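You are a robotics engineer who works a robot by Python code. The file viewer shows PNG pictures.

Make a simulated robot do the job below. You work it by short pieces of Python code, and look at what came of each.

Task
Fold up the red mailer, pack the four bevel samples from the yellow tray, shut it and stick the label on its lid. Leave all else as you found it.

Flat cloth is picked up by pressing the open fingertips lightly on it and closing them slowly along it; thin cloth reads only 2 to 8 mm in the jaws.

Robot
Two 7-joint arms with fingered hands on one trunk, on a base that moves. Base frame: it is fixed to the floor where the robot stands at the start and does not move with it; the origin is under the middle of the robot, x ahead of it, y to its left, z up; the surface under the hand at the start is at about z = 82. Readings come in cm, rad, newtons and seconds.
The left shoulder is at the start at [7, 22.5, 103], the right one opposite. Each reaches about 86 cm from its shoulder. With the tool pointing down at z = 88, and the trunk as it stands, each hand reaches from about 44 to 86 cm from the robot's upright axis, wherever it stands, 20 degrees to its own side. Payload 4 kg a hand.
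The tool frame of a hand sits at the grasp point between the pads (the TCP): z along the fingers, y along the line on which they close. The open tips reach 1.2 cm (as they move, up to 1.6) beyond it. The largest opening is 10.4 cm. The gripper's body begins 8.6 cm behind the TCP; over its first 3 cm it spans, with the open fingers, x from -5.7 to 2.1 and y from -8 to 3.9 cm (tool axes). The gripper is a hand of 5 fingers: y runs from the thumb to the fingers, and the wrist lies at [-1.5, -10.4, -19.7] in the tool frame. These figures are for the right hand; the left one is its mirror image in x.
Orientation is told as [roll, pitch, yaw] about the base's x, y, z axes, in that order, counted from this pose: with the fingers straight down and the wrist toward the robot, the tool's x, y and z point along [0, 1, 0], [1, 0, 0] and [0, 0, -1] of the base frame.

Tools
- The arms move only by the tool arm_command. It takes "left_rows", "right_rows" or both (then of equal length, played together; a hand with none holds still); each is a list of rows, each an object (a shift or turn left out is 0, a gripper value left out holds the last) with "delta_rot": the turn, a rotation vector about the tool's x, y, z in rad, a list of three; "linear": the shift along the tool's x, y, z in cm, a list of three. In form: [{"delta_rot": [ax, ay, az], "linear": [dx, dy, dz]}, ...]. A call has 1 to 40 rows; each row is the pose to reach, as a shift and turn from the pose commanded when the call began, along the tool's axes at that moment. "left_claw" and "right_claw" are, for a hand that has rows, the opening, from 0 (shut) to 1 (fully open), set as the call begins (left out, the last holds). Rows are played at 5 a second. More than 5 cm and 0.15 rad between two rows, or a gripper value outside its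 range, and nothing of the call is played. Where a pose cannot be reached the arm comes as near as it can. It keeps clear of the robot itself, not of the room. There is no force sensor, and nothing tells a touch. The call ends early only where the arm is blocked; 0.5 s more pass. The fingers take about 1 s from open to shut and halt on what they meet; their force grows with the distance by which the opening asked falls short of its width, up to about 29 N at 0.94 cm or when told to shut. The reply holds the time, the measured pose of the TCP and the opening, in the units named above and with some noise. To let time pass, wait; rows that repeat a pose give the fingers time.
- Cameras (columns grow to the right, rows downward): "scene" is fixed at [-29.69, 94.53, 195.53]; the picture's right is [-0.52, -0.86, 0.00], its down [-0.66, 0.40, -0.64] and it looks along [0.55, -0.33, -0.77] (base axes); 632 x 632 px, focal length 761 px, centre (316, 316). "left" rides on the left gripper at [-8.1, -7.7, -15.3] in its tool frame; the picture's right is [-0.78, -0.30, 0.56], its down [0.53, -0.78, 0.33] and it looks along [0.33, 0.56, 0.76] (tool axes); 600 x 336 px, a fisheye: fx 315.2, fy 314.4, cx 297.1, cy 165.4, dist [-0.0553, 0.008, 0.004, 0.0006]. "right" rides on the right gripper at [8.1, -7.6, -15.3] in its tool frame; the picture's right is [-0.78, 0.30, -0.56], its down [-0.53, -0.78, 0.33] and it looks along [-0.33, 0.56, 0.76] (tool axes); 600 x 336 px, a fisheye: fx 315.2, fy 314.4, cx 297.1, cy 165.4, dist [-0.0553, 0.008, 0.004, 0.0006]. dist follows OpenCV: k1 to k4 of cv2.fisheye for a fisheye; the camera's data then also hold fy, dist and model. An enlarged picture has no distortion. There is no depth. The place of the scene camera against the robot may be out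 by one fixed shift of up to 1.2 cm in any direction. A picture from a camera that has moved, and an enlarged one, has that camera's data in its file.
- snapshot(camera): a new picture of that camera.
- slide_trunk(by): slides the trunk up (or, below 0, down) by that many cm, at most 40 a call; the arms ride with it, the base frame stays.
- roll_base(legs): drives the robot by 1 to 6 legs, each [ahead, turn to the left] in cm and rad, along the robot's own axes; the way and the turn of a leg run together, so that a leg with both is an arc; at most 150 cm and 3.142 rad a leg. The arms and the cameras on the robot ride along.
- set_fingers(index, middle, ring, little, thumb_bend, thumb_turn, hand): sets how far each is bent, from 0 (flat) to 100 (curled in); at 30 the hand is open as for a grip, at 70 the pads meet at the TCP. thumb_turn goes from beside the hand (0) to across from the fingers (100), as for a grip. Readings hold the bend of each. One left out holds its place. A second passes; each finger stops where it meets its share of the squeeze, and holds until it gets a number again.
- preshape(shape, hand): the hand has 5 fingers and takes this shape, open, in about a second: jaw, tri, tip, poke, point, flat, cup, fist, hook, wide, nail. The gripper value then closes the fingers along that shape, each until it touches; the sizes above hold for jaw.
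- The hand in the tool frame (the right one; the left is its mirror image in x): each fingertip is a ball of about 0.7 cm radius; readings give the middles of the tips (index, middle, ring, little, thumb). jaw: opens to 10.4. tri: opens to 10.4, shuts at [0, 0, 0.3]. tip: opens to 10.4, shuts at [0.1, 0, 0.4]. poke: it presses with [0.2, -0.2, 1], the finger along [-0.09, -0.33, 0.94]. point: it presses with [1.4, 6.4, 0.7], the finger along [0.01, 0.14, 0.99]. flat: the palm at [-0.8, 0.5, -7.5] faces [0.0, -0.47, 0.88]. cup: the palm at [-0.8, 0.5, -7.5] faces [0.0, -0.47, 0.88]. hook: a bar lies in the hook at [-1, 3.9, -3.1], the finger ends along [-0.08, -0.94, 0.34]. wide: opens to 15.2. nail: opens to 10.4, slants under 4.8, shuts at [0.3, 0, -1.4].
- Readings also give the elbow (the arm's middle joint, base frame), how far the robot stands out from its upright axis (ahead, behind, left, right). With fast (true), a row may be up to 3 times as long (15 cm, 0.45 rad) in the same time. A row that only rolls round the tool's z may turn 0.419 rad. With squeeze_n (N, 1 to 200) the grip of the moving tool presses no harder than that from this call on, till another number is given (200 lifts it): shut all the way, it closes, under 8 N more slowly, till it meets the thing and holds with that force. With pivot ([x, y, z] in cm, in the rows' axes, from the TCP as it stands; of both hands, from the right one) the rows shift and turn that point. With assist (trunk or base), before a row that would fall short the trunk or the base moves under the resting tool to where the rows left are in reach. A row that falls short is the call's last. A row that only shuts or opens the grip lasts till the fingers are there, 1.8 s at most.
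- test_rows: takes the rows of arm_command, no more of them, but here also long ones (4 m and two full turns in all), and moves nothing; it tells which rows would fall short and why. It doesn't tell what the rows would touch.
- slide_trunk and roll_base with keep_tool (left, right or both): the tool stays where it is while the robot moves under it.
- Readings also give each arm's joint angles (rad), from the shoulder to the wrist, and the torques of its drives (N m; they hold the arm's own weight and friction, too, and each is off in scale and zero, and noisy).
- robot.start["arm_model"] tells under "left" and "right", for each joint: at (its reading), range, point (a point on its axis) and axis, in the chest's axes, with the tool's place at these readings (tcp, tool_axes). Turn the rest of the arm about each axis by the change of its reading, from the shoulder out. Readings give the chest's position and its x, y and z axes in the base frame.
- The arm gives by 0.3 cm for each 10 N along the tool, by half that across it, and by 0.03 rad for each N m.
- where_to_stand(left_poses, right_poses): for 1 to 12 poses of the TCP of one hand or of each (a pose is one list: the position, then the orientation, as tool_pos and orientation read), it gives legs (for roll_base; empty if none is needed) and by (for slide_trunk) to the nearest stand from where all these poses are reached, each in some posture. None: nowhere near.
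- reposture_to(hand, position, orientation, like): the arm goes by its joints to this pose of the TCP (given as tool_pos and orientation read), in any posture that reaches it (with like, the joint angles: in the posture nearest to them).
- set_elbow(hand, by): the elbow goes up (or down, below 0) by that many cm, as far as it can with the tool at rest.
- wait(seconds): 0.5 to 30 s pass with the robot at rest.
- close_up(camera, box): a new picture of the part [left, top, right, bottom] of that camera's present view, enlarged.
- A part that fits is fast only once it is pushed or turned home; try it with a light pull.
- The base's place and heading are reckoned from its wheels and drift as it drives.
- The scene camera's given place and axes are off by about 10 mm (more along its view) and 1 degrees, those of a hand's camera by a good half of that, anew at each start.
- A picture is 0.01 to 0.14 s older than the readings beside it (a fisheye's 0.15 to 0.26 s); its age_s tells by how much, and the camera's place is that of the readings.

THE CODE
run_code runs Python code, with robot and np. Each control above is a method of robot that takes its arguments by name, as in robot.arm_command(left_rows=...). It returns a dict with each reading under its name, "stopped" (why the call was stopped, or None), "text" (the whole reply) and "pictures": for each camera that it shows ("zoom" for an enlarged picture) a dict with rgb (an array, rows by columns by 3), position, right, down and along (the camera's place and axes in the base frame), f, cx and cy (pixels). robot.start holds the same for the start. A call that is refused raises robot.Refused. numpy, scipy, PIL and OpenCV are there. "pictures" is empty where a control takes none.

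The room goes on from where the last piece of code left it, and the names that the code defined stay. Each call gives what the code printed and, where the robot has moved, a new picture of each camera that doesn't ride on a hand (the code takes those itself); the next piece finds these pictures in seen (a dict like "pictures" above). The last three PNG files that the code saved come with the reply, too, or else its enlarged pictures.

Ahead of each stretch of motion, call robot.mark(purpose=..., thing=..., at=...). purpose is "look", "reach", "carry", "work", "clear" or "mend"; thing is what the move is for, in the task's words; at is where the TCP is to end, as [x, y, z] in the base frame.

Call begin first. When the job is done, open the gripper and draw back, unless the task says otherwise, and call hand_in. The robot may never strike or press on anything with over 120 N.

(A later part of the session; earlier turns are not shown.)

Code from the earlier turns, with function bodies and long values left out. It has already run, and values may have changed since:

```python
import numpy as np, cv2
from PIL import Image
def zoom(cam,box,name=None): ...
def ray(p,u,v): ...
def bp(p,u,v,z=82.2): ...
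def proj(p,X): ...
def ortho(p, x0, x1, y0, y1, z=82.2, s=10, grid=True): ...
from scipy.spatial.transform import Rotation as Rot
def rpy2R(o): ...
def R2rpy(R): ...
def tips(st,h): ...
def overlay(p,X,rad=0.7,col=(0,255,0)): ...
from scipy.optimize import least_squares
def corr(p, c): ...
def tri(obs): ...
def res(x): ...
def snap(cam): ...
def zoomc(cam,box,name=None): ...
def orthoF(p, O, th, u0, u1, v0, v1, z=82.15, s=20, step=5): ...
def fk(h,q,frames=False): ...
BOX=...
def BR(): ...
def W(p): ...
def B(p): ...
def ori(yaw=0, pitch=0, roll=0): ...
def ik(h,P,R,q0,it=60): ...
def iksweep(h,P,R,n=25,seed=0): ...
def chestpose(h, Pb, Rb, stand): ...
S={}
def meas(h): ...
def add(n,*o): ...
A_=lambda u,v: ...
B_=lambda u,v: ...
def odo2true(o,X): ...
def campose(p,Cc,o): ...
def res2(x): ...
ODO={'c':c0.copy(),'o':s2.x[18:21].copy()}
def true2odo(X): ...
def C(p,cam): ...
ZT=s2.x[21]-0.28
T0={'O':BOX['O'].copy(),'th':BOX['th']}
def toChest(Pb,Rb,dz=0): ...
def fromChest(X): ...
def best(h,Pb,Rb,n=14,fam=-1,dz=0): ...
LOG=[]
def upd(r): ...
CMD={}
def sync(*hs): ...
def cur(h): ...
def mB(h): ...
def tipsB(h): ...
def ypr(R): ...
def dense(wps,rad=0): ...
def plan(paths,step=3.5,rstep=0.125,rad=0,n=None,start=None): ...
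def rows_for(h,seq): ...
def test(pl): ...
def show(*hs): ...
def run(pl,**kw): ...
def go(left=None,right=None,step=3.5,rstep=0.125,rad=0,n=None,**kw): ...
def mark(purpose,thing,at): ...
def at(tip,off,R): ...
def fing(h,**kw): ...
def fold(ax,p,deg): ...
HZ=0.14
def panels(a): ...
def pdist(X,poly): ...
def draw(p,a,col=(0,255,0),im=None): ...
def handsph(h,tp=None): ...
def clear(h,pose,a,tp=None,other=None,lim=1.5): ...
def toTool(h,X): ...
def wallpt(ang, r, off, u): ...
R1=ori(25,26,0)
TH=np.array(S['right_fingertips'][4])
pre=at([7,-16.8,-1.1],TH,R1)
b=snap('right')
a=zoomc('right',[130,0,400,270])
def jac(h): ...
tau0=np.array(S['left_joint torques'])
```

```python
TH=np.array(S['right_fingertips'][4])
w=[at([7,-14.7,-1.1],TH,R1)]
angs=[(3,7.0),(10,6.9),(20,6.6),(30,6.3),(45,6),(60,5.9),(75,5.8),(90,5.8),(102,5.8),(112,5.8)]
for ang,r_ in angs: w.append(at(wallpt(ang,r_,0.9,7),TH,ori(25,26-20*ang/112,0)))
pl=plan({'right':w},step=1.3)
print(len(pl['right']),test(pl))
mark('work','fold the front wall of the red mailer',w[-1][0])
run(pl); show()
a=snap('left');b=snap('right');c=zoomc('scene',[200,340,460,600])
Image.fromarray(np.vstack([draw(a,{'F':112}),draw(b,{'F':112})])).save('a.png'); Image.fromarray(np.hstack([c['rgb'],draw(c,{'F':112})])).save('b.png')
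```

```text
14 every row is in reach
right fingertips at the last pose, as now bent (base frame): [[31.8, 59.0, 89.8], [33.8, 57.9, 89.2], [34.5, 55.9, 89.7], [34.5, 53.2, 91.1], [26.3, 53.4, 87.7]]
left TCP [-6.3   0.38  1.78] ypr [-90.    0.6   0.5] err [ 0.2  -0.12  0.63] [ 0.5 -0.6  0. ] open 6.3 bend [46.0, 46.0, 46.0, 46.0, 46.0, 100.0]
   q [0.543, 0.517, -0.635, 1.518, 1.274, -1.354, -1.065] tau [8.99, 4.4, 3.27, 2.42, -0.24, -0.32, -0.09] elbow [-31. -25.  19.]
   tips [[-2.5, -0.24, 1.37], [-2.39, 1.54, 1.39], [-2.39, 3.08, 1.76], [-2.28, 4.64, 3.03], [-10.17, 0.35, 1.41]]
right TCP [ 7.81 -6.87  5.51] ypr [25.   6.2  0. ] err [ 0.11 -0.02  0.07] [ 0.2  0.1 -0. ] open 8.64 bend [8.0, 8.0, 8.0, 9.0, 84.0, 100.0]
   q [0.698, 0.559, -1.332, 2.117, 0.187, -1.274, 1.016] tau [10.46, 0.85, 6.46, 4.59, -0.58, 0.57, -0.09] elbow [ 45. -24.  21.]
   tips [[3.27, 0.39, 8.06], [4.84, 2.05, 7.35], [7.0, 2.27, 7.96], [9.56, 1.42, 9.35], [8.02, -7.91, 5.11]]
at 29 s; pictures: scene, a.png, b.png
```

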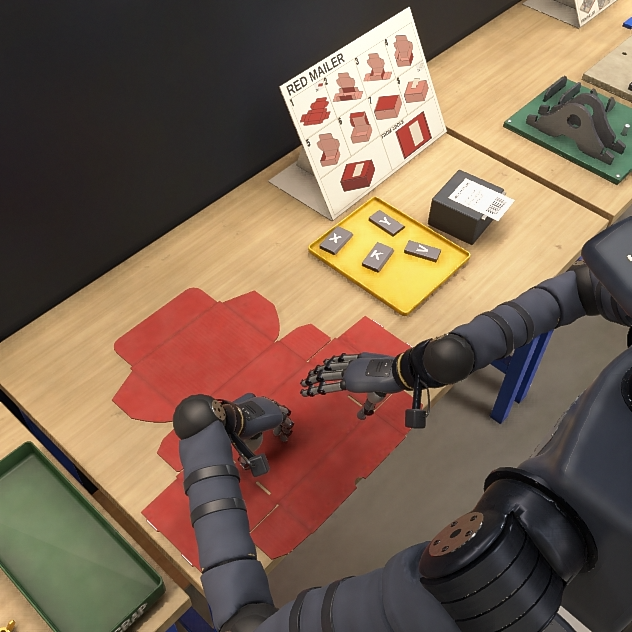

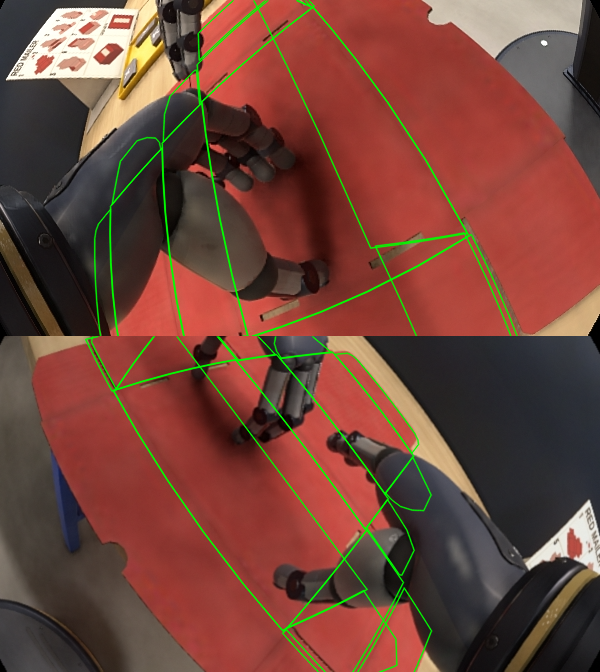

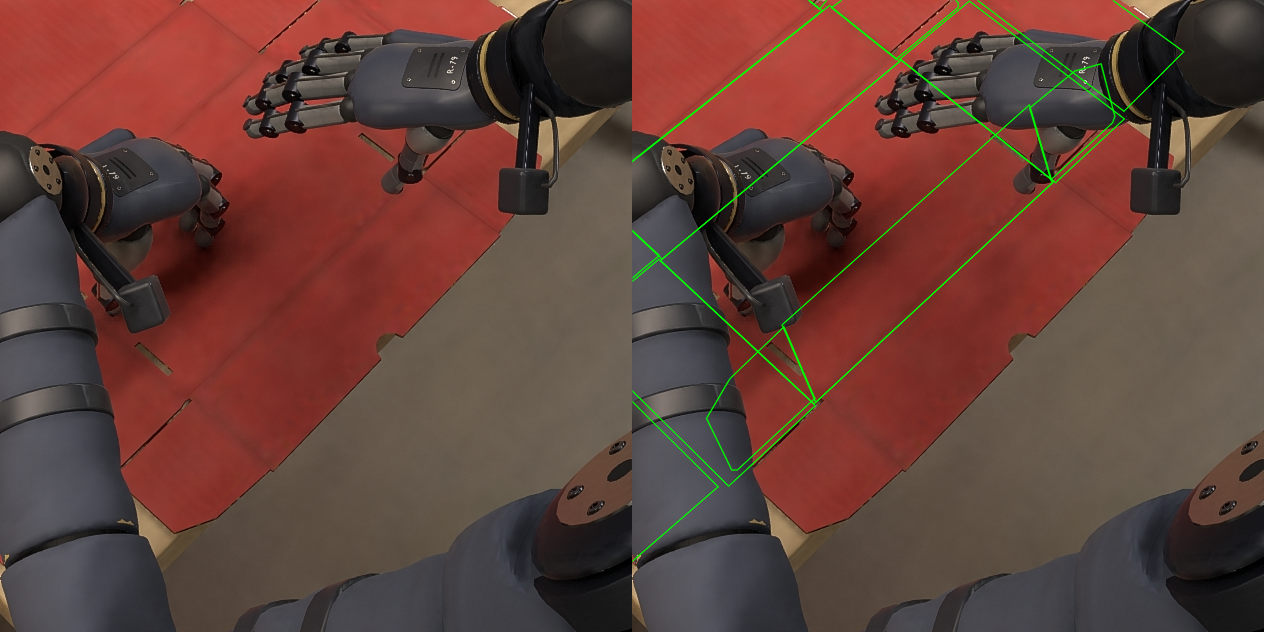

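```python
print(S['right_fingertips'],S['left_fingertips'])
sc=zoomc('scene',[100,260,440,600])
Image.fromarray(orthoF(sc,BOX['O'],BOX['th'],-32,32,-20,42,z=ZT+0.35,s=18)).save('a.png')
a=zoomc('right',[20,0,356,336]); b=zoomc('left',[264,0,600,336])
Image.fromarray(np.hstack([a['rgb'],b['rgb']])).save('b.png')
```

```text
[[1.05, 8.72, -1.61], [-1.07, 9.48, -0.81], [-3.12, 8.84, -1.49], [-5.09, 7.15, -3.08], [0.25, -1.07, 0.29]] [[-0.63, 3.8, 0.45], [1.15, 3.91, 0.44], [2.7, 3.91, 0.09], [4.27, 4.04, -1.17], [-0.03, -3.87, 0.33]]
at 29 s; pictures: a.png, b.png
```

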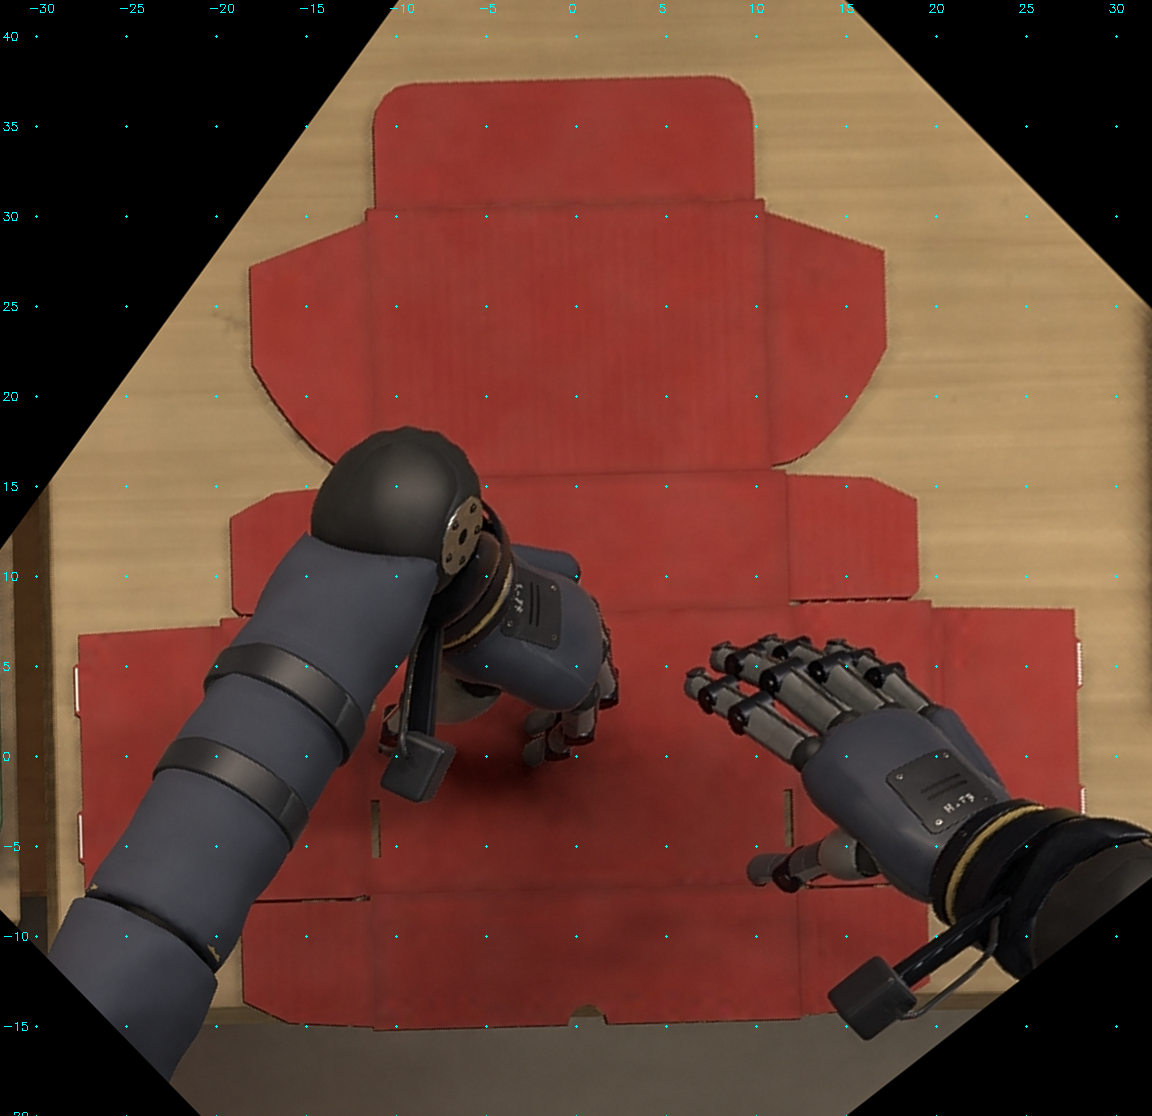

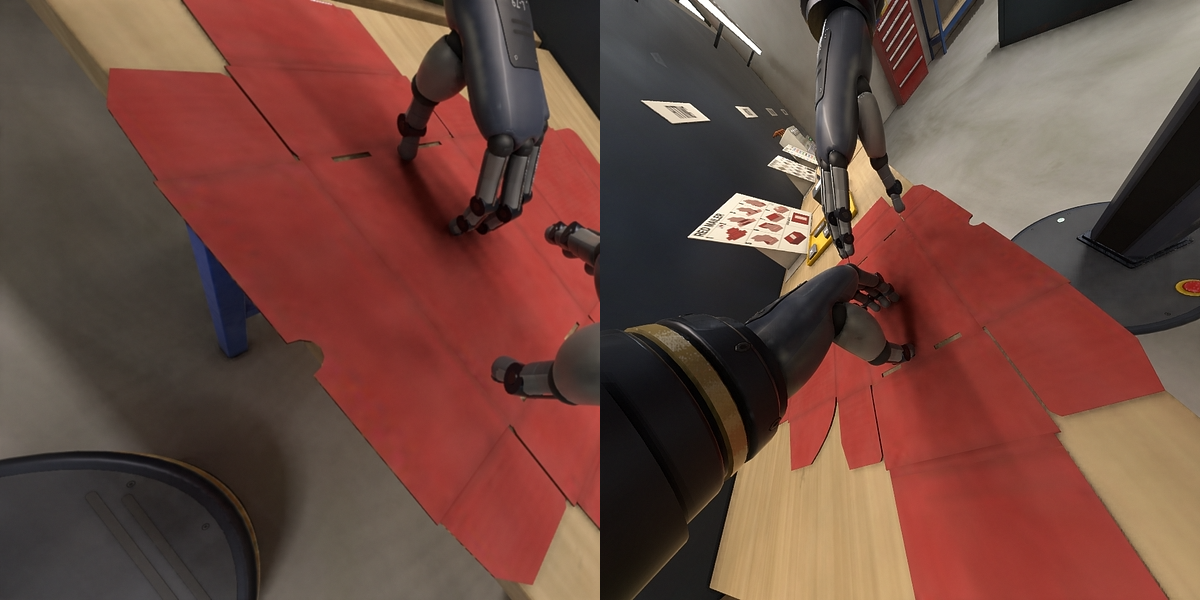

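```python
def panelM(n,a):
    g=lambda k:a.get(k,0)
    F=fold([-1,0,0],[0,-7.65,HZ],g('F'));K=fold([1,0,0],[0,7.65,HZ],g('K'));L=K@fold([1,0,0],[0,15.25,HZ],g('L'))
    if n=='base':return np.eye(4)
    if n in('F','K','L'):return {'F':F,'K':K,'L':L}[n]
    if n=='T':return L@fold([1,0,0],[0,30.2,HZ],g('T'))
    s=1 if n[-1]=='r' else -1
    if n[:2]=='fe':return F@fold([0,-s,0],[s*11.8,0,HZ],g(n))
    if n[:2]=='ke':return K@fold([0,-s,0],[s*11.8,0,HZ],g(n))
    if n[0]=='f':return L@fold([0,-s,0],[s*11.05,0,HZ],g(n))
    O=fold([0,-s,0],[s*12.03,0,HZ],g('o'+n[-1]))
    if n[0]=='o':return O
    return O@fold([0,-s,0],[s*19.7,0,HZ],g(n)/2)@fold([0,-s,0],[s*20.25,0,HZ],g(n)/2)
def ppt(n,a,u,v,w=0.0):
    M=panelM(n,a);return M[:3,:3]@[u,v,HZ+w]+M[:3,3]
ANG={}
def fit(obs,keys,pose=True,z=False,apply=True):
    # obs: (picture, panel, u, v, w, px, py)
    b0={'O':BOX['O'].copy(),'th':BOX['th']}
    def setx(x):
        BOX['O']=b0['O']+[x[0]*pose,x[1]*pose,x[3]*z];BOX['th']=b0['th']+x[2]*pose*0.05
        a=dict(ANG);a.update(zip(keys,x[4:]*10));return a
    def f(x):
        a=setx(x);r=[x[:4]*0.02]
        for p,n,u,v,w,px,py in obs:
            X=W(ppt(n,a,u,v,w));r.append((proj(p,X)[0]-[px,py])*((X-p['position'])@p['along'])/p['f'])
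        return np.concatenate(r)
    s=least_squares(f,np.r_[np.zeros(4),[ANG.get(k,0)/10 for k in keys]]);a=setx(s.x)
    print('shift',(BOX['O']-b0['O'])@BR(),'turn',round(np.degrees(BOX['th']-b0['th']),2),{k:round(float(a[k]),1) for k in keys},'res',np.hypot(*s.fun[4:].reshape(-1,2).T).round(2))
    if apply: ANG.update(a)
    else: BOX.update(b0)
def sp(u,v): return proj(sc,W([u,v,0.35]))[0]
o2=lambda j,i:sp(-32+j/18,42-i/18)
obs=[(sc,'il',-27.65,7.1,.14,*o2(79,635)),(sc,'ir',27.65,7.1,.14,*o2(1074,610)),(sc,'fl',-17.6,27.25,.14,*o2(250,268)),(sc,'fr',17.6,27.25,.14,*o2(884,251)),(sc,'F',-11.85,-15.2,.14,*o2(374,1030)),(sc,'F',11.85,-15.2,.14,*o2(800,1019)),
(a,'fel',-19.05,-13.45,.14,108,111),(a,'F',-11.85,-15.2,.14,156,182),(a,'F',11.85,-15.2,.14,437,524),(a,'base',-11.9,-7.85,.14,298,158),(a,'base',11.9,-7.85,.14,512,428),(a,'ol',-19.75,-7.8,.14,224,67),
(b,'fel',-19.05,-13.45,.14,564,392),(b,'ol',-19.75,-7.8,.14,461,433),(b,'ol',-19.75,7.8,.14,287,470)]
fit(obs,['F'],z=True)
print(BOX)
Image.fromarray(np.hstack([draw(a,ANG),draw(b,ANG)])).save('b.png')
print([ (l['time_s'],l['chest position'],l['chest axes'][2]) for l in LOG[-6:]])
```

```text
shift [0.373 0.47  0.016] turn 1.67 {'F': -5.2} res [0.12 0.22 0.08 0.12 0.06 0.18 1.47 0.85 0.28 0.46 0.14 0.26 0.35 0.11 0.22]
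{'O': array([30.997, 61.646, 81.812]), 'th': np.float64(0.304717239391892)}
[(19.4, [-15.75, 42.88, 124.78], [0.0002, 0.0002, 1.0]), (23.3, [-15.83, 42.89, 125.03], [0.0, 0.0002, 1.0]), (24.0, [-15.86, 42.84, 125.04], [-0.0003, -0.0002, 1.0]), (24.7, [-15.74, 42.91, 125.01], [-0.0006, -0.0001, 1.0]), (25.4, [-15.78, 42.88, 125.01], [-0.0009, -0.0003, 1.0]), (28.8, [-15.81, 42.88, 124.95], [-0.0006, -0.0006, 1.0])]
at 29 s; pictures: b.png
```

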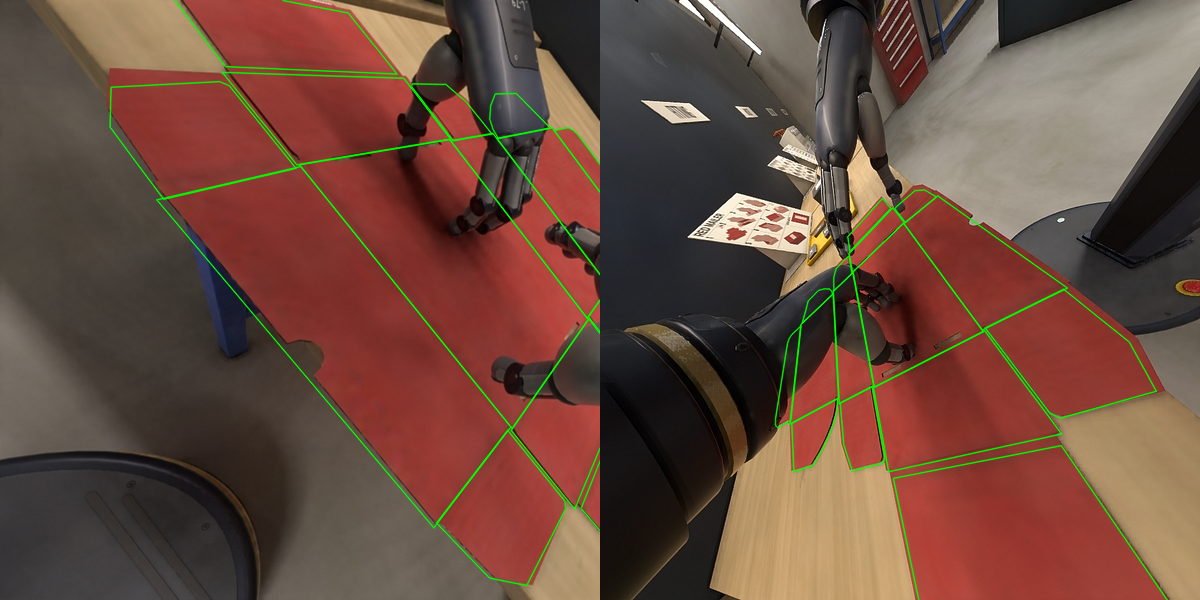

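```python
for F_ in(-5,0,3,6):
    print(F_,[tuple((proj(p,W(ppt(n,{'F':F_},u,v,w)))[0]-[px,py]).round(0).astype(int).tolist()) for p,n,u,v,w,px,py in obs])
print(a['f'],a['cx'],a['cy'],b['f'],b['cx'],b['cy'])
Image.fromarray(np.hstack([draw(a,{}),draw(b,{})])).save('b.png')
```

```text
-5 [(1, -1), (-1, -2), (0, -1), (-1, -1), (0, 1), (-2, 1), (1, -27), (-1, 16), (-3, 4), (-1, 7), (-2, 1), (-2, 3), (-6, -1), (1, 1), (0, 2)]
0 [(1, -1), (-1, -2), (0, -1), (-1, -1), (0, -2), (-1, -3), (-2, -35), (-4, 8), (2, 6), (-1, 7), (-2, 1), (-2, 3), (2, 0), (1, 1), (0, 2)]
3 [(1, -1), (-1, -2), (0, -1), (-1, -1), (0, -5), (0, -5), (-4, -40), (-5, 3), (5, 6), (-1, 7), (-2, 1), (-2, 3), (7, 2), (1, 1), (0, 2)]
6 [(1, -1), (-1, -2), (0, -1), (-1, -1), (0, -7), (0, -7), (-5, -45), (-6, -2), (8, 7), (-1, 7), (-2, 1), (-2, 3), (11, 3), (1, 1), (0, 2)]
309.8 514.9 293.1 139.9 299.8 299.8
at 29 s; pictures: b.png
```

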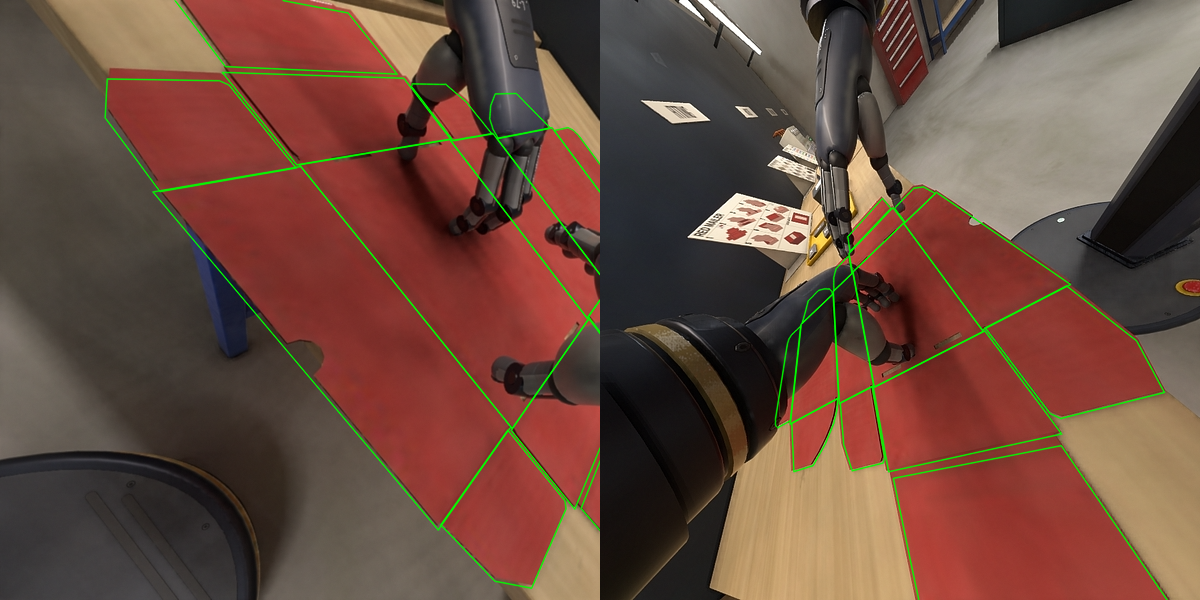

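```python
obs[6]=(a,'fel',-16.55,-14.7,.14,108,111)
ANG={}
fit(obs,['F'],z=True); print(BOX)
za=zoomc('right',[100,0,330,170]); zb=zoomc('right',[150,130,400,336])
Image.fromarray(np.hstack([draw(za,{}),draw(zb,{})])).save('a.png')
Image.fromarray(np.hstack([overlay(za,tips(S,'left')),overlay(zb,tips(S,'right'))])).save('b.png')
```

```text
shift [-0.053  0.045 -0.036] turn -0.26 {'F': 0.1} res [0.18 0.13 0.17 0.08 0.23 0.2  0.18 0.34 0.24 0.39 0.2  0.18 0.21 0.23 0.25]
{'O': array([31.024, 61.71 , 81.776]), 'th': np.float64(0.30014094287622967)}
at 29 s; pictures: a.png, b.png
```

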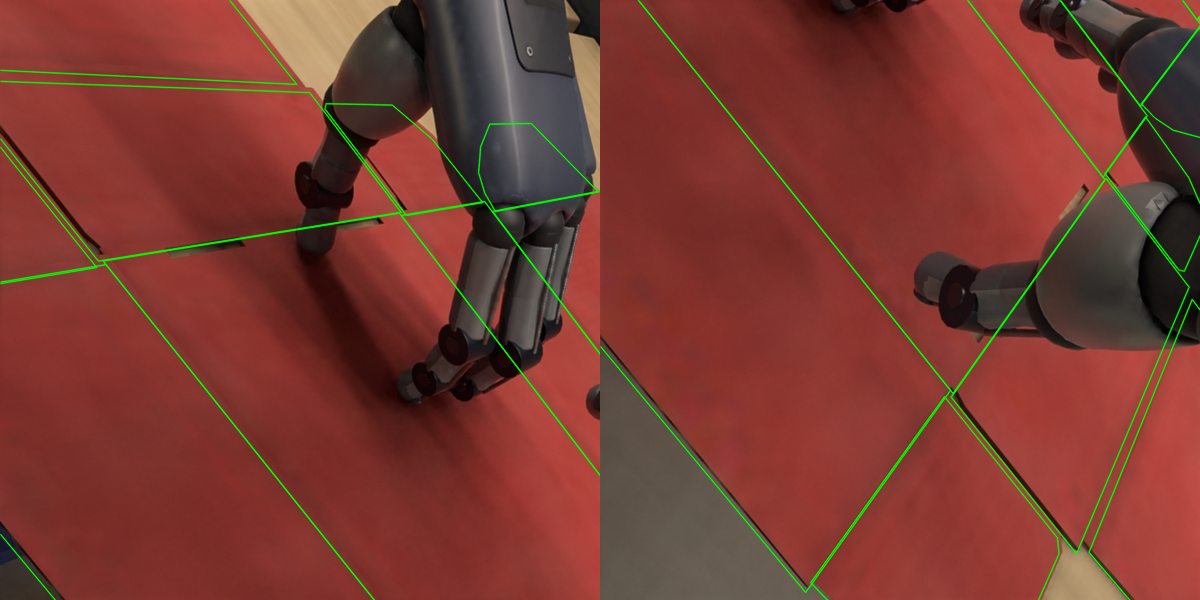

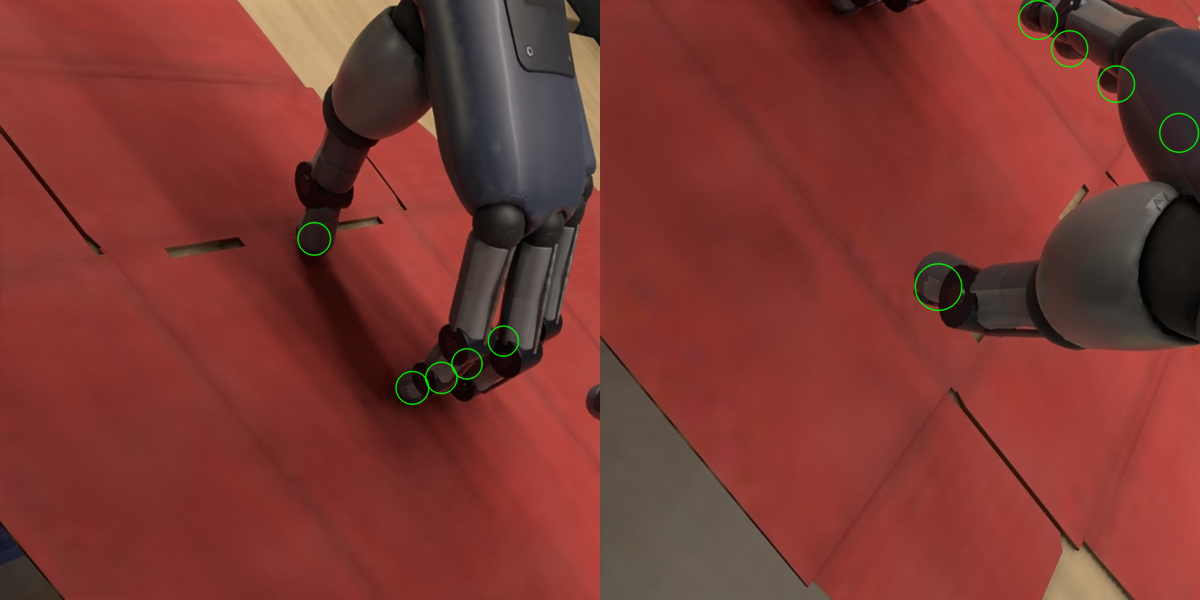

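```python
ZT=82.0; BOX['O'][2]=ZT; T0['O'][2]=ZT; ANG={}
def basepose(): return np.array(S['robot x, y, heading'],float)
def roll(legs,**kw):
    b0=basepose(); Ca0=np.array(S['chest axes']).T; cp0=np.array(S['chest position'])
    err={h:(CMD[h][0]-meas(h)[0],CMD[h][1]@meas(h)[1].T) for h in CMD}
    r=upd(robot.roll_base(legs=legs,**kw)); head=r['text'].split('time_s')[0].strip()
    if head: print('REPLY:',head)
    b1=basepose(); Rz=Rot.from_euler('z',b1[2]-b0[2]).as_matrix()
    for h in CMD:
        if kw.get('keep_tool') in(h,'both'): continue
        CMD[h]=(np.r_[b1[:2],0]+Rz@(CMD[h][0]-np.r_[b0[:2],0]),Rz@CMD[h][1])
    print(b0,b1)
mark('work','draw the red mailer over the table edge',[-6.5,-9.5,1.3])
roll([[-10,0]])
show()
sc=zoomc('scene',[130,290,472,632])
Image.fromarray(orthoF(sc,BOX['O'],BOX['th'],-32,32,-30,32,z=ZT+0.28,s=18)).save('a.png')
a=snap('left');b=snap('right')
Image.fromarray(np.vstack([a['rgb'],b['rgb']])).save('b.png')
```

```text
[-15.72   42.87    0.265] [-25.3    40.71    0.254]
left TCP [ -7.1  -10.08   1.39] ypr [-91.6   0.8   0.1] err [-0.08 -0.55  0.44] [ 0.1 -0.8  0.4] open 5.81 bend [48.0, 49.0, 52.0, 52.0, 47.0, 99.0]
   q [0.541, 0.517, -0.634, 1.513, 1.281, -1.358, -1.07] tau [10.52, 2.86, 3.59, 2.78, -0.44, 0.28, -0.1] elbow [-33. -35.  19.]
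   tips [[-3.42, -10.72, 1.06], [-3.53, -9.07, 1.16], [-3.9, -7.46, 1.48], [-3.69, -5.82, 2.7], [-11.03, -10.09, 1.0]]
right TCP [  6.83 -17.7    5.3 ] ypr [23.5  5.9  0.1] err [-0.07 -0.32  0.06] [-0.1  0.1  0.5] open 8.6 bend [8.0, 8.0, 8.0, 9.0, 89.0, 100.0]
   q [0.702, 0.559, -1.333, 2.117, 0.194, -1.274, 1.018] tau [11.55, 0.29, 5.59, 3.92, -0.68, 0.53, -0.06] elbow [ 43. -36.  21.]
   tips [[2.48, -10.31, 7.8], [4.09, -8.7, 7.08], [6.26, -8.53, 7.68], [8.8, -9.43, 9.09], [7.02, -18.74, 4.9]]
at 31 s; pictures: scene, a.png, b.png
```

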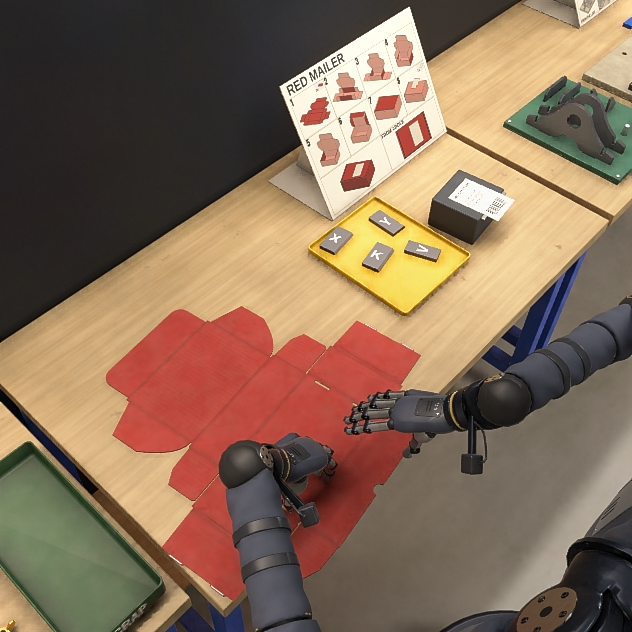

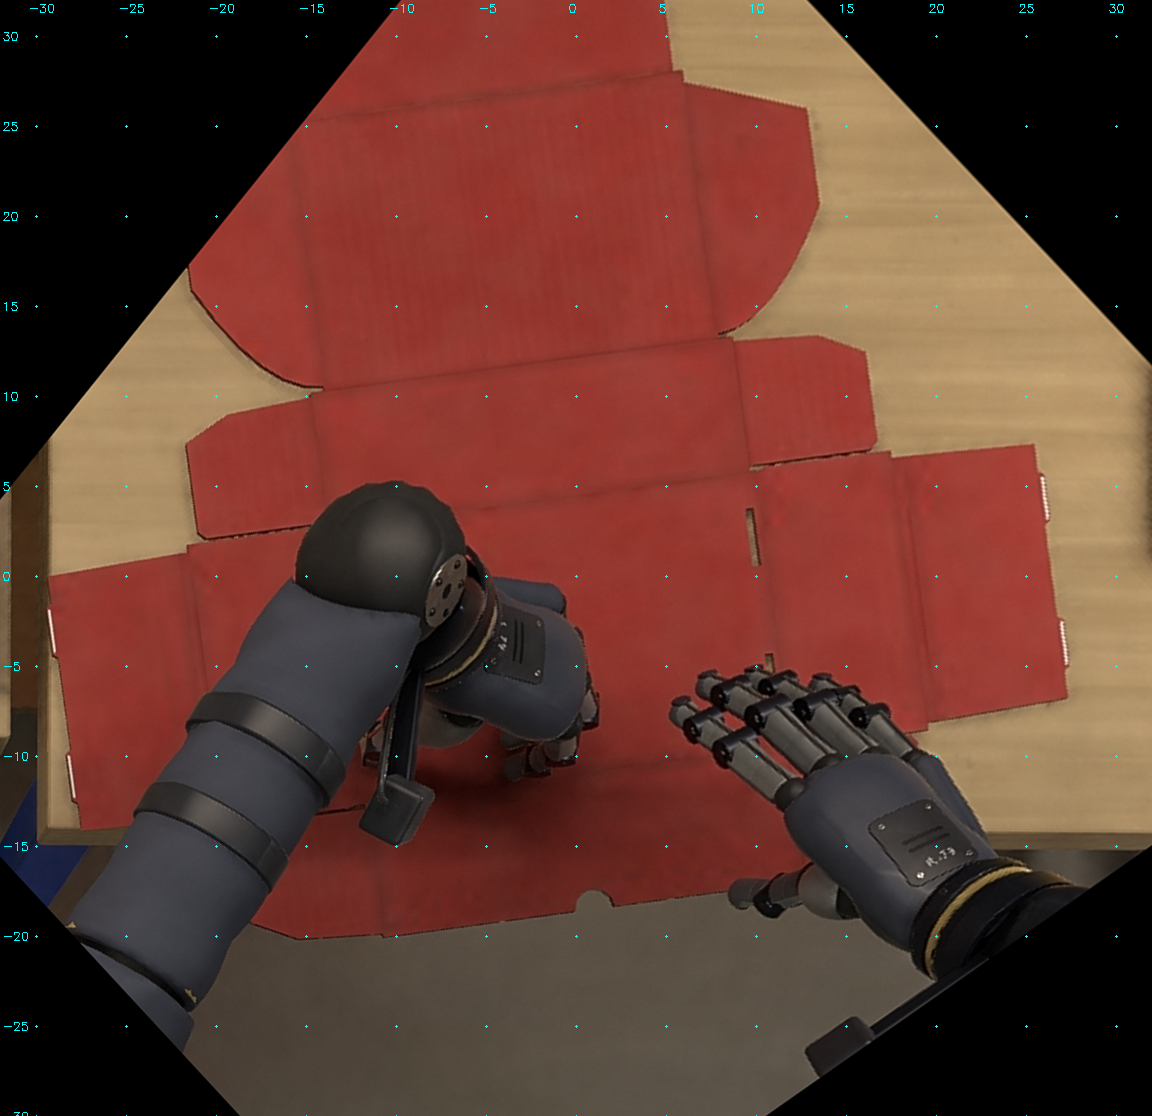

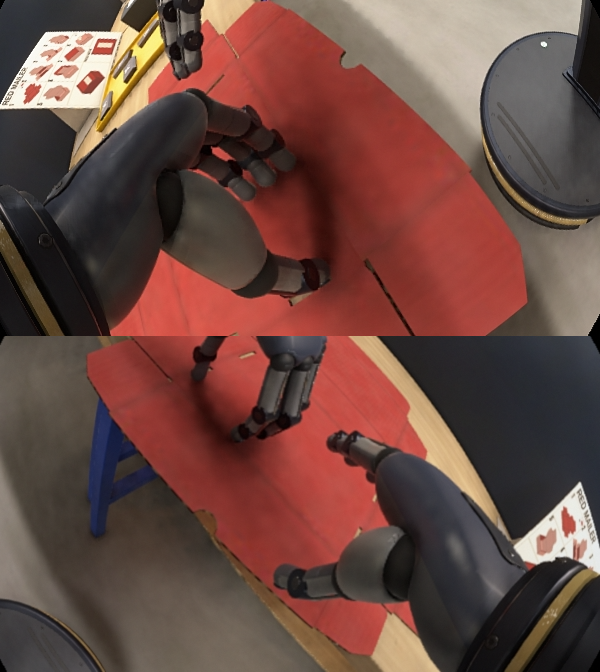

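```python
def o2(j,i,u0=-32,v1=32,s=18,z=0.28,p=None): return proj(p or sc,W([u0+j/s,v1-i/s,z]))[0]
obs=[(sc,'ir',27.65,7.1,.14,*o2(1034,445)),(sc,'ir',27.65,-7.1,.14,*o2(1067,697)),(sc,'il',-27.65,7.1,.14,*o2(49,577)),(sc,'il',-27.65,-7.1,.14,*o2(81,829)),(sc,'fr',17.6,27.25,.14,*o2(806,108)),(sc,'F',-11.85,-15.2,.14,*o2(383,937))]
fit(obs,[])
za=zoomc('right',[60,0,396,336]); zb=zoomc('left',[300,60,576,336]); zs=zoomc('scene',[280,370,440,530])
Image.fromarray(np.hstack([draw(za,{}),draw(zb,{})])).save('a.png')
Image.fromarray(overlay(zs,np.r_[tips(S,'left'),tips(S,'right')])).save('b.png')
print(S['right_fingertips'])
```

```text
shift [-1.452 -3.22   0.   ] turn 7.65 {} res [0.05 0.06 0.09 0.05 0.04 0.03]
[[1.05, 8.72, -1.61], [-1.07, 9.48, -0.81], [-3.12, 8.84, -1.49], [-5.09, 7.15, -3.08], [0.25, -1.07, 0.29]]
at 31 s; pictures: a.png, b.png
```

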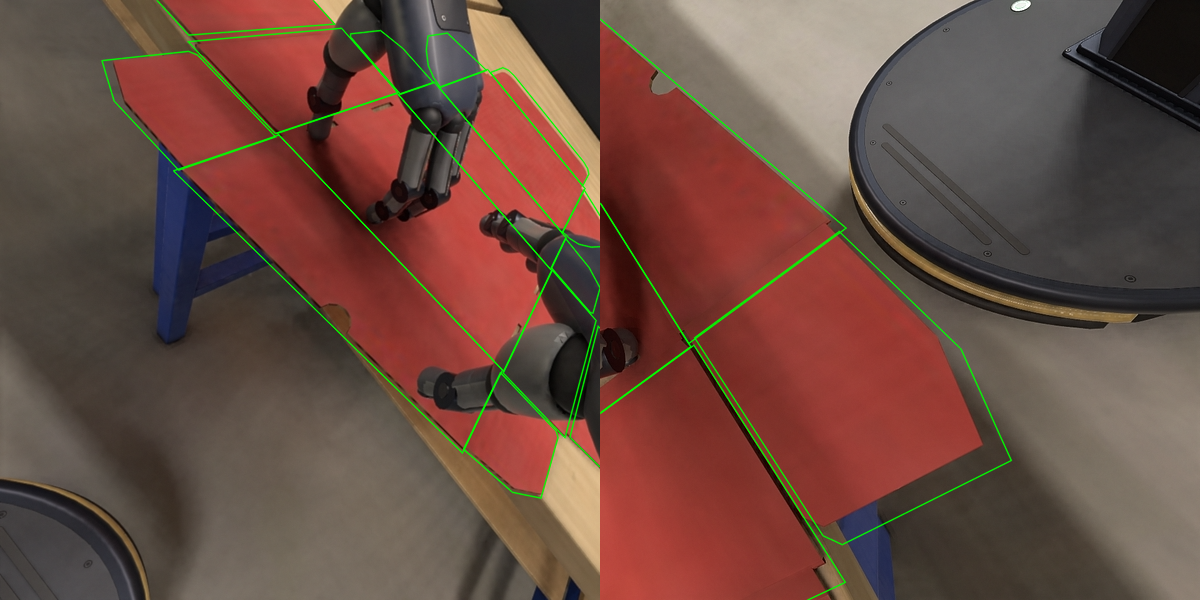

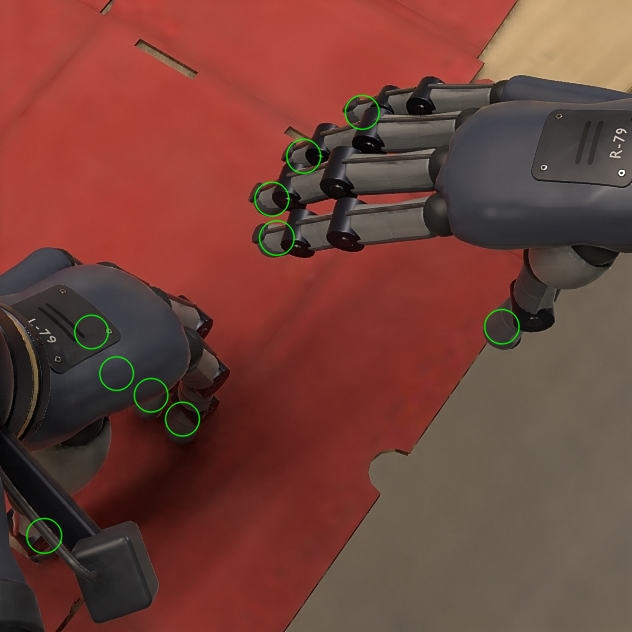

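```python
def reodo(bs):
    # bs: box pose as seen by the scene with the old registration; BOX: the pose in the odometry frame
    Otrue=ODO['c']+(bs['O']-ODO['c'])@Rot.from_euler('z',ODO['o'][2]).as_matrix().T+[ODO['o'][0],ODO['o'][1],0]
    T0true=ODO['c']+(T0['O']-ODO['c'])@Rot.from_euler('z',ODO['o'][2]).as_matrix().T+[ODO['o'][0],ODO['o'][1],0]; t0=T0['th']+ODO['o'][2]
    dth=bs['th']+ODO['o'][2]-BOX['th']
    ODO['c']=np.r_[BOX['O'][:2],0]; ODO['o']=np.r_[(Otrue-BOX['O'])[:2],dth]
    T0['O']=true2odo(T0true);T0['th']=t0-dth; print('ODO',ODO)
bs={'O':BOX['O'].copy(),'th':BOX['th']}
obs=[(za,'fel',-19.05,-13.45,.14,115,60),(za,'F',-11.85,-15.2,.14,181,166),(za,'F',11.85,-15.2,.14,463,447),(za,'base',-11.9,-7.85,.14,278,131),(za,'base',11.9,-7.85,.14,503,371),(za,'ol',-19.75,-7.8,.14,195,42),(za,'fer',19.05,-13.45,.14,541,492),
(zb,'fel',-19.05,-13.45,.14,382,445),(zb,'fel',-16.55,-14.7,.14,337,338),(zb,'F',-11.85,-15.2,.14,228,221),(zb,'ol',-19.75,-7.8,.14,226,563),(zb,'base',-11.9,-7.85,.14,87,343)]
fit(obs,['F'],z=True,apply=False)
fit(obs[:7],['F'],z=True,apply=False)
fit(obs[7:],[],z=True,apply=False)
fit(obs,[],z=False,apply=False)
```

```text
shift [ 0.212  0.377 -0.178] turn 0.21 {'F': 0.7} res [0.26 0.32 0.36 0.48 0.17 0.16 0.32 0.35 0.3  0.31 0.38 0.16]
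shift [ 0.031  0.44  -0.216] turn -0.43 {'F': 0.2} res [0.18 0.04 0.01 0.27 0.19 0.06 0.09]
shift [ 0.256  0.509 -0.393] turn 0.99 {} res [0.05 0.05 0.18 0.13 0.24]
shift [0.236 0.342 0.   ] turn 0.16 {} res [0.23 0.28 0.42 0.42 0.29 0.02 0.41 0.36 0.29 0.27 0.41 0.24]
at 31 s; pictures: none, as the robot has not moved
```

```python
ZT=81.85; BOX['O'][2]=ZT; T0['O'][2]=ZT; bs['O'][2]=ZT
fit(obs,[]); reodo(bs)
def Tf(p): # box frame -> table frame
    t=T0['th']; return (W(p)-T0['O'])@np.array([[np.sin(t),-np.cos(t),0],[np.cos(t),np.sin(t),0],[0,0,1]]).T
def over(u,v): X=Tf([u,v,0]); return round(float(-13.38+0.017*X[0]-X[1]),2)
print('overhang',[(u,over(u,-15.2)) for u in(-11,0,5,8,11)], 'robot',B(S['chest position']))
show()
TH=np.array(S['right_fingertips'][4]); R1=ori(12,24,0)
Lw=[(cur('left')[0]+[0,0,1.6],cur('left')[1]),([-5,-0.5,2.6],ori(-90,0,0)),([-5,-0.5,1.5],ori(-90,0,0))]
Rw=[at([6,-17.6,3.5],TH,R1),at([6,-17.4,-1.3],TH,R1),at([6,-13.7,-1.3],TH,R1)]
pl=plan({'left':Lw,'right':Rw},step=1.5,rad=0.6); print(len(pl['left']),test(pl))
for p,q in zip(pl['right'],pl['left']): print((p[0]+p[1]@TH).round(1),clear('right',p,{},other=(q,None)))
```

```text
shift [0.21 0.38 0.  ] turn 0.23 {} res [0.28 0.36 0.34 0.47 0.2  0.14 0.29 0.34 0.3  0.33 0.39 0.17]
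ODO {'c': array([27.926, 61.646,  0.   ]), 'o': array([-0.908, -0.912, -0.006])}
overhang [(-11, 6.09), (0, 4.54), (5, 3.84), (8, 3.42), (11, 3.0)] robot [ -3.379 -57.502  43.2  ]
left TCP [-7.16 -6.18  1.54] ypr [-99.5   0.8   0.1] err [-0.15 -0.53  0.44] [-0.  -0.8  0.4] open 5.81 bend [48.0, 49.0, 52.0, 52.0, 47.0, 99.0]
   q [0.541, 0.517, -0.634, 1.513, 1.281, -1.358, -1.07] tau [10.52, 2.86, 3.59, 2.78, -0.44, 0.28, -0.1] elbow [-36. -27.  19.]
   tips [[-3.6, -7.32, 1.21], [-3.49, -5.66, 1.31], [-3.63, -4.02, 1.63], [-3.2, -2.43, 2.85], [-11.06, -5.65, 1.15]]
right TCP [  5.6  -15.63   5.45] ypr [15.6  5.9  0.1] err [-0.11 -0.3   0.06] [-0.1  0.1  0.5] open 8.6 bend [8.0, 8.0, 8.0, 9.0, 89.0, 100.0]
   q [0.702, 0.559, -1.333, 2.117, 0.194, -1.274, 1.018] tau [11.55, 0.29, 5.59, 3.92, -0.68, 0.53, -0.06] elbow [ 39. -39.  21.]
   tips [[2.3, -7.72, 7.95], [4.12, -6.34, 7.23], [6.28, -6.47, 7.83], [8.68, -7.71, 9.24], [5.64, -16.7, 5.05]]
10 every row is in reach
left fingertips at the last pose, as now bent (base frame): [[25.8, 62.5, 83.4], [27.3, 63.3, 83.5], [28.6, 64.3, 83.8], [30.1, 64.9, 85.0], [23.0, 69.4, 83.4]]
right fingertips at the last pose, as now bent (base frame): [[23.9, 56.1, 86.4], [25.9, 55.0, 86.0], [26.4, 52.9, 86.3], [26.0, 50.0, 87.1], [17.8, 50.4, 80.6]]
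[  5.8 -16.6   4.8] []
[  5.9 -16.9   4.4] []
[  5.9 -17.4   3.8] []
[  6.  -17.6   2.7] []
[  6.  -17.5   1.2] []
[  6.  -17.4  -0.3] [('F', 'thumbT', 1.4)]
[  6.  -16.8  -1.3] [('F', 'thumbT', 1.3)]
[  6.  -15.3  -1.3] [('F', 'thumbT', 0.3)]
[  6.  -14.2  -1.3] [('F', 'thumbT', -0.3)]
[  6.  -13.7  -1.3] [('F', 'thumbT', -0.6)]
at 31 s; pictures: scene
```

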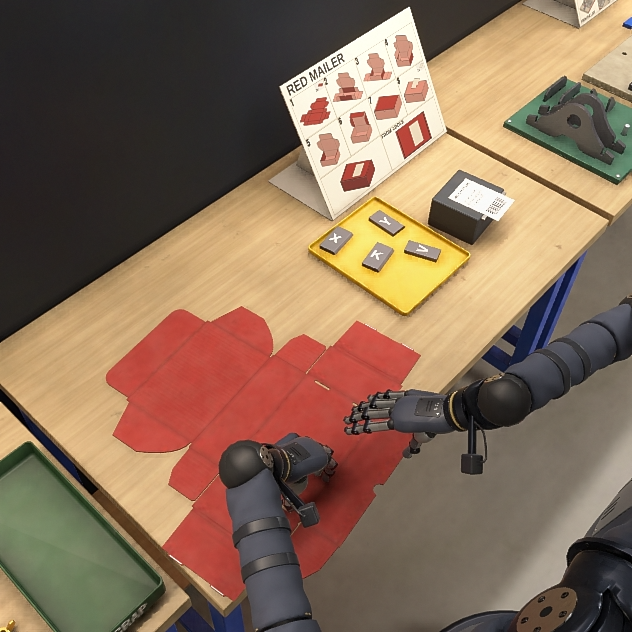

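```python
sync('right')
mark('mend','hold the base of the red mailer and get under its front wall',[-5,-0.5,1.0])
go(left=[(cur('left')[0]+[0,0.3,1.5],cur('left')[1])],right=[at([6,-17.4,4],TH,R1)],n=2); sync()
go(left=[([-5,-0.5,2.4],ori(-90,0,0)),([-5,-0.5,1.7],ori(-90,0,0))],right=[at([6,-17.6,0],TH,R1),at([6,-17.2,-1.7],TH,R1)],n=6,rad=0.8,left_claw=1.0)
tauL=np.array(S['left_joint torques'])
def Fz(h,t0): J=jac(h); return round(float(-(J[:,2]@(np.array(S[h+'_joint torques'])-t0))/(J[:,2]@J[:,2])),1)
go(left=[([-5,-0.5,0.9],ori(-90,0,0))],right=[at([6,-13.7,-1.7],TH,R1)],n=4)
show(); print('Fz',Fz('left',tauL),S['right_fingertips'][4])
tauR=np.array(S['right_joint torques'])
a=snap('left');b=snap('right')
Image.fromarray(np.vstack([a['rgb'],b['rgb']])).save('b.png')
```

```text
Traceback (most recent call last):
  File "code36", line 4, in <module>
    go(left=[(cur('left')[0]+[0,0.3,1.5],cur('left')[1])],right=[at([6,-17.4,4],TH,R1)],n=2); sync()
    ~~^^^^^^^^^^^^^^^^^^^^^^^^^^^^^^^^^^^^^^^^^^^^^^^^^^^^^^^^^^^^^^^^^^^^^^^^^^^^^^^^^^^^^^
  File "code19", line 70, in go
    return run(plan({h:w for h,w in(('left',left),('right',right)) if w},step,rstep,rad,n),**kw)
  File "code19", line 61, in run
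    r=upd(robot.arm_command(**{h+'_rows':rows_for(h,s[i:i+40]) for h,s in pl.items()},**kw))
          ~~~~~~~~~~~~~~~~~^^^^^^^^^^^^^^^^^^^^^^^^^^^^^^^^^^^^^^^^^^^^^^^^^^^^^^^^^^^^^^^^
Refused: row 1 steps farther than a row can; nothing moved
at 31 s; pictures: scene
```

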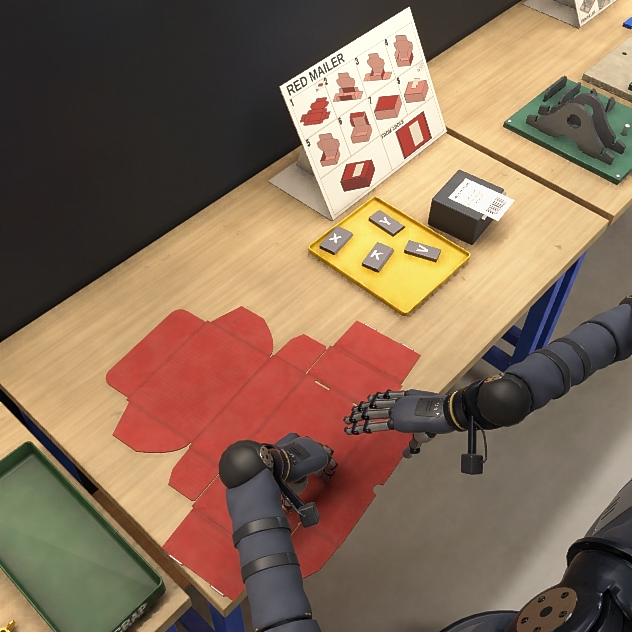

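```python
_plan=plan
def plan(paths,step=3.5,rstep=0.125,rad=0,n=None,start=None):
    out=_plan(paths,step,rstep,rad,n,start)
    while True:
        ok=True
        for h,s_ in out.items():
            q=[start[h] if start else cur(h)]+s_
            for (p0,r0),(p1,r1) in zip(q,q[1:]):
                if np.linalg.norm(p1-p0)>4.9 or Rot.from_matrix(r0.T@r1).magnitude()>0.146: ok=False
        if ok: return out
        out=_plan(paths,step,rstep,rad,len(s_)+1,start)
go(left=[(cur('left')[0]+[0,0.3,1.5],cur('left')[1])],right=[at([6,-17.4,4],TH,R1)],n=2); sync()
go(left=[([-5,-0.5,2.4],ori(-90,0,0)),([-5,-0.5,1.7],ori(-90,0,0))],right=[at([6,-17.6,0],TH,R1),at([6,-17.2,-1.7],TH,R1)],n=6,rad=0.8,left_claw=1.0)
tauL=np.array(S['left_joint torques'])
def Fz(h,t0): J=jac(h); return round(float(-(J[:,2]@(np.array(S[h+'_joint torques'])-t0))/(J[:,2]@J[:,2])),1)
go(left=[([-5,-0.5,0.9],ori(-90,0,0))],right=[at([6,-13.7,-1.7],TH,R1)],n=4)
show(); print('Fz',Fz('left',tauL),S['right_fingertips'][4])
tauR=np.array(S['right_joint torques'])
a=snap('left');b=snap('right')
Image.fromarray(np.vstack([a['rgb'],b['rgb']])).save('b.png')
```

```text
left TCP [-4.62 -0.47  1.31] ypr [-89.9   1.2   0.5] err [0.38 0.03 0.41] [ 0.5 -1.2  0.1] open 9.63 bend [30.0, 29.0, 30.0, 30.0, 34.0, 97.0]
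   q [0.641, 0.41, -0.634, 1.309, 1.211, -1.278, -1.014] tau [9.42, 1.57, 1.85, 2.51, -0.36, -0.3, -0.02] elbow [-33. -25.  20.]
   tips [[1.34, -1.12, 1.21], [1.51, 0.58, 1.16], [1.37, 2.38, 1.39], [1.05, 3.77, 3.34], [-10.72, -0.52, 1.1]]
right TCP [  6.15 -13.09  -1.05] ypr [11.8 23.7  0.3] err [ 0.08 -0.29 -0.05] [-0.3  0.2 -0.2] open 8.92 bend [8.0, 8.0, 8.0, 8.0, 88.0, 100.0]
   q [0.473, 0.565, -1.368, 1.906, -0.436, -0.944, 1.321] tau [11.35, 0.02, 6.14, 5.03, -1.42, 0.51, 0.05] elbow [ 39. -44.  17.]
   tips [[3.64, -6.12, 3.94], [5.5, -4.69, 3.5], [7.7, -5.05, 3.85], [10.07, -6.85, 4.62], [6.3, -14.28, -1.9]]
Fz 10.7 [0.09, -1.43, 0.3]
at 35 s; pictures: scene, b.png
```

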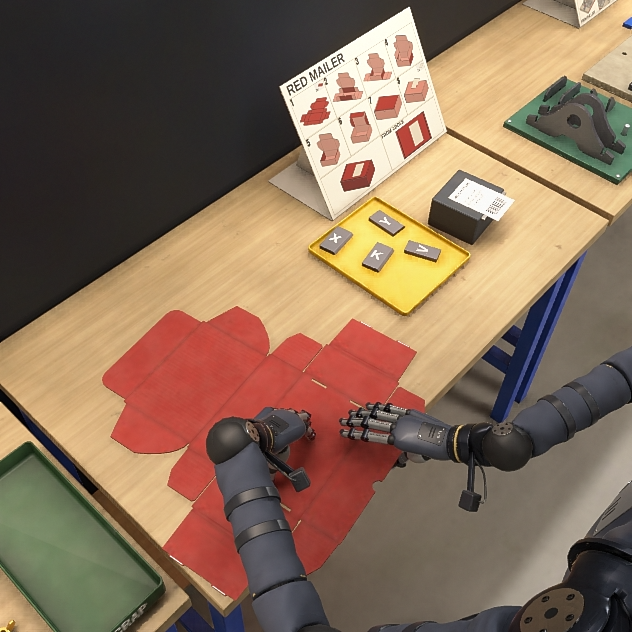

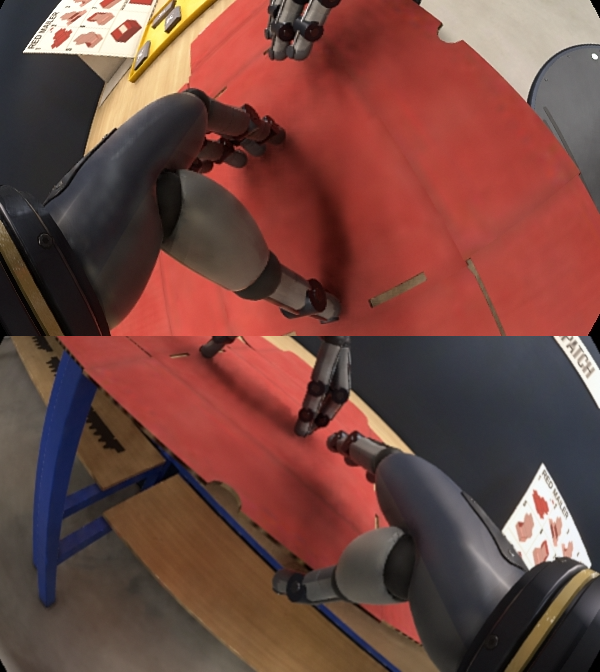

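```python
za=zoomc('right',[230,160,406,336]); zb=zoomc('scene',[330,400,450,520]); 
Image.fromarray(np.hstack([overlay(za,tips(S,'right')),draw(za,{})])).save('a.png')
Image.fromarray(overlay(zb,tips(S,'right'))).save('b.png')
sc=zoomc('scene',[100,280,452,632])
Image.fromarray(orthoF(sc,BOX['O'],BOX['th'],-32,32,-20,32,z=ZT+0.28,s=18)).save('c.png')
```

```text
at 38 s; pictures: a.png, b.png, c.png
```

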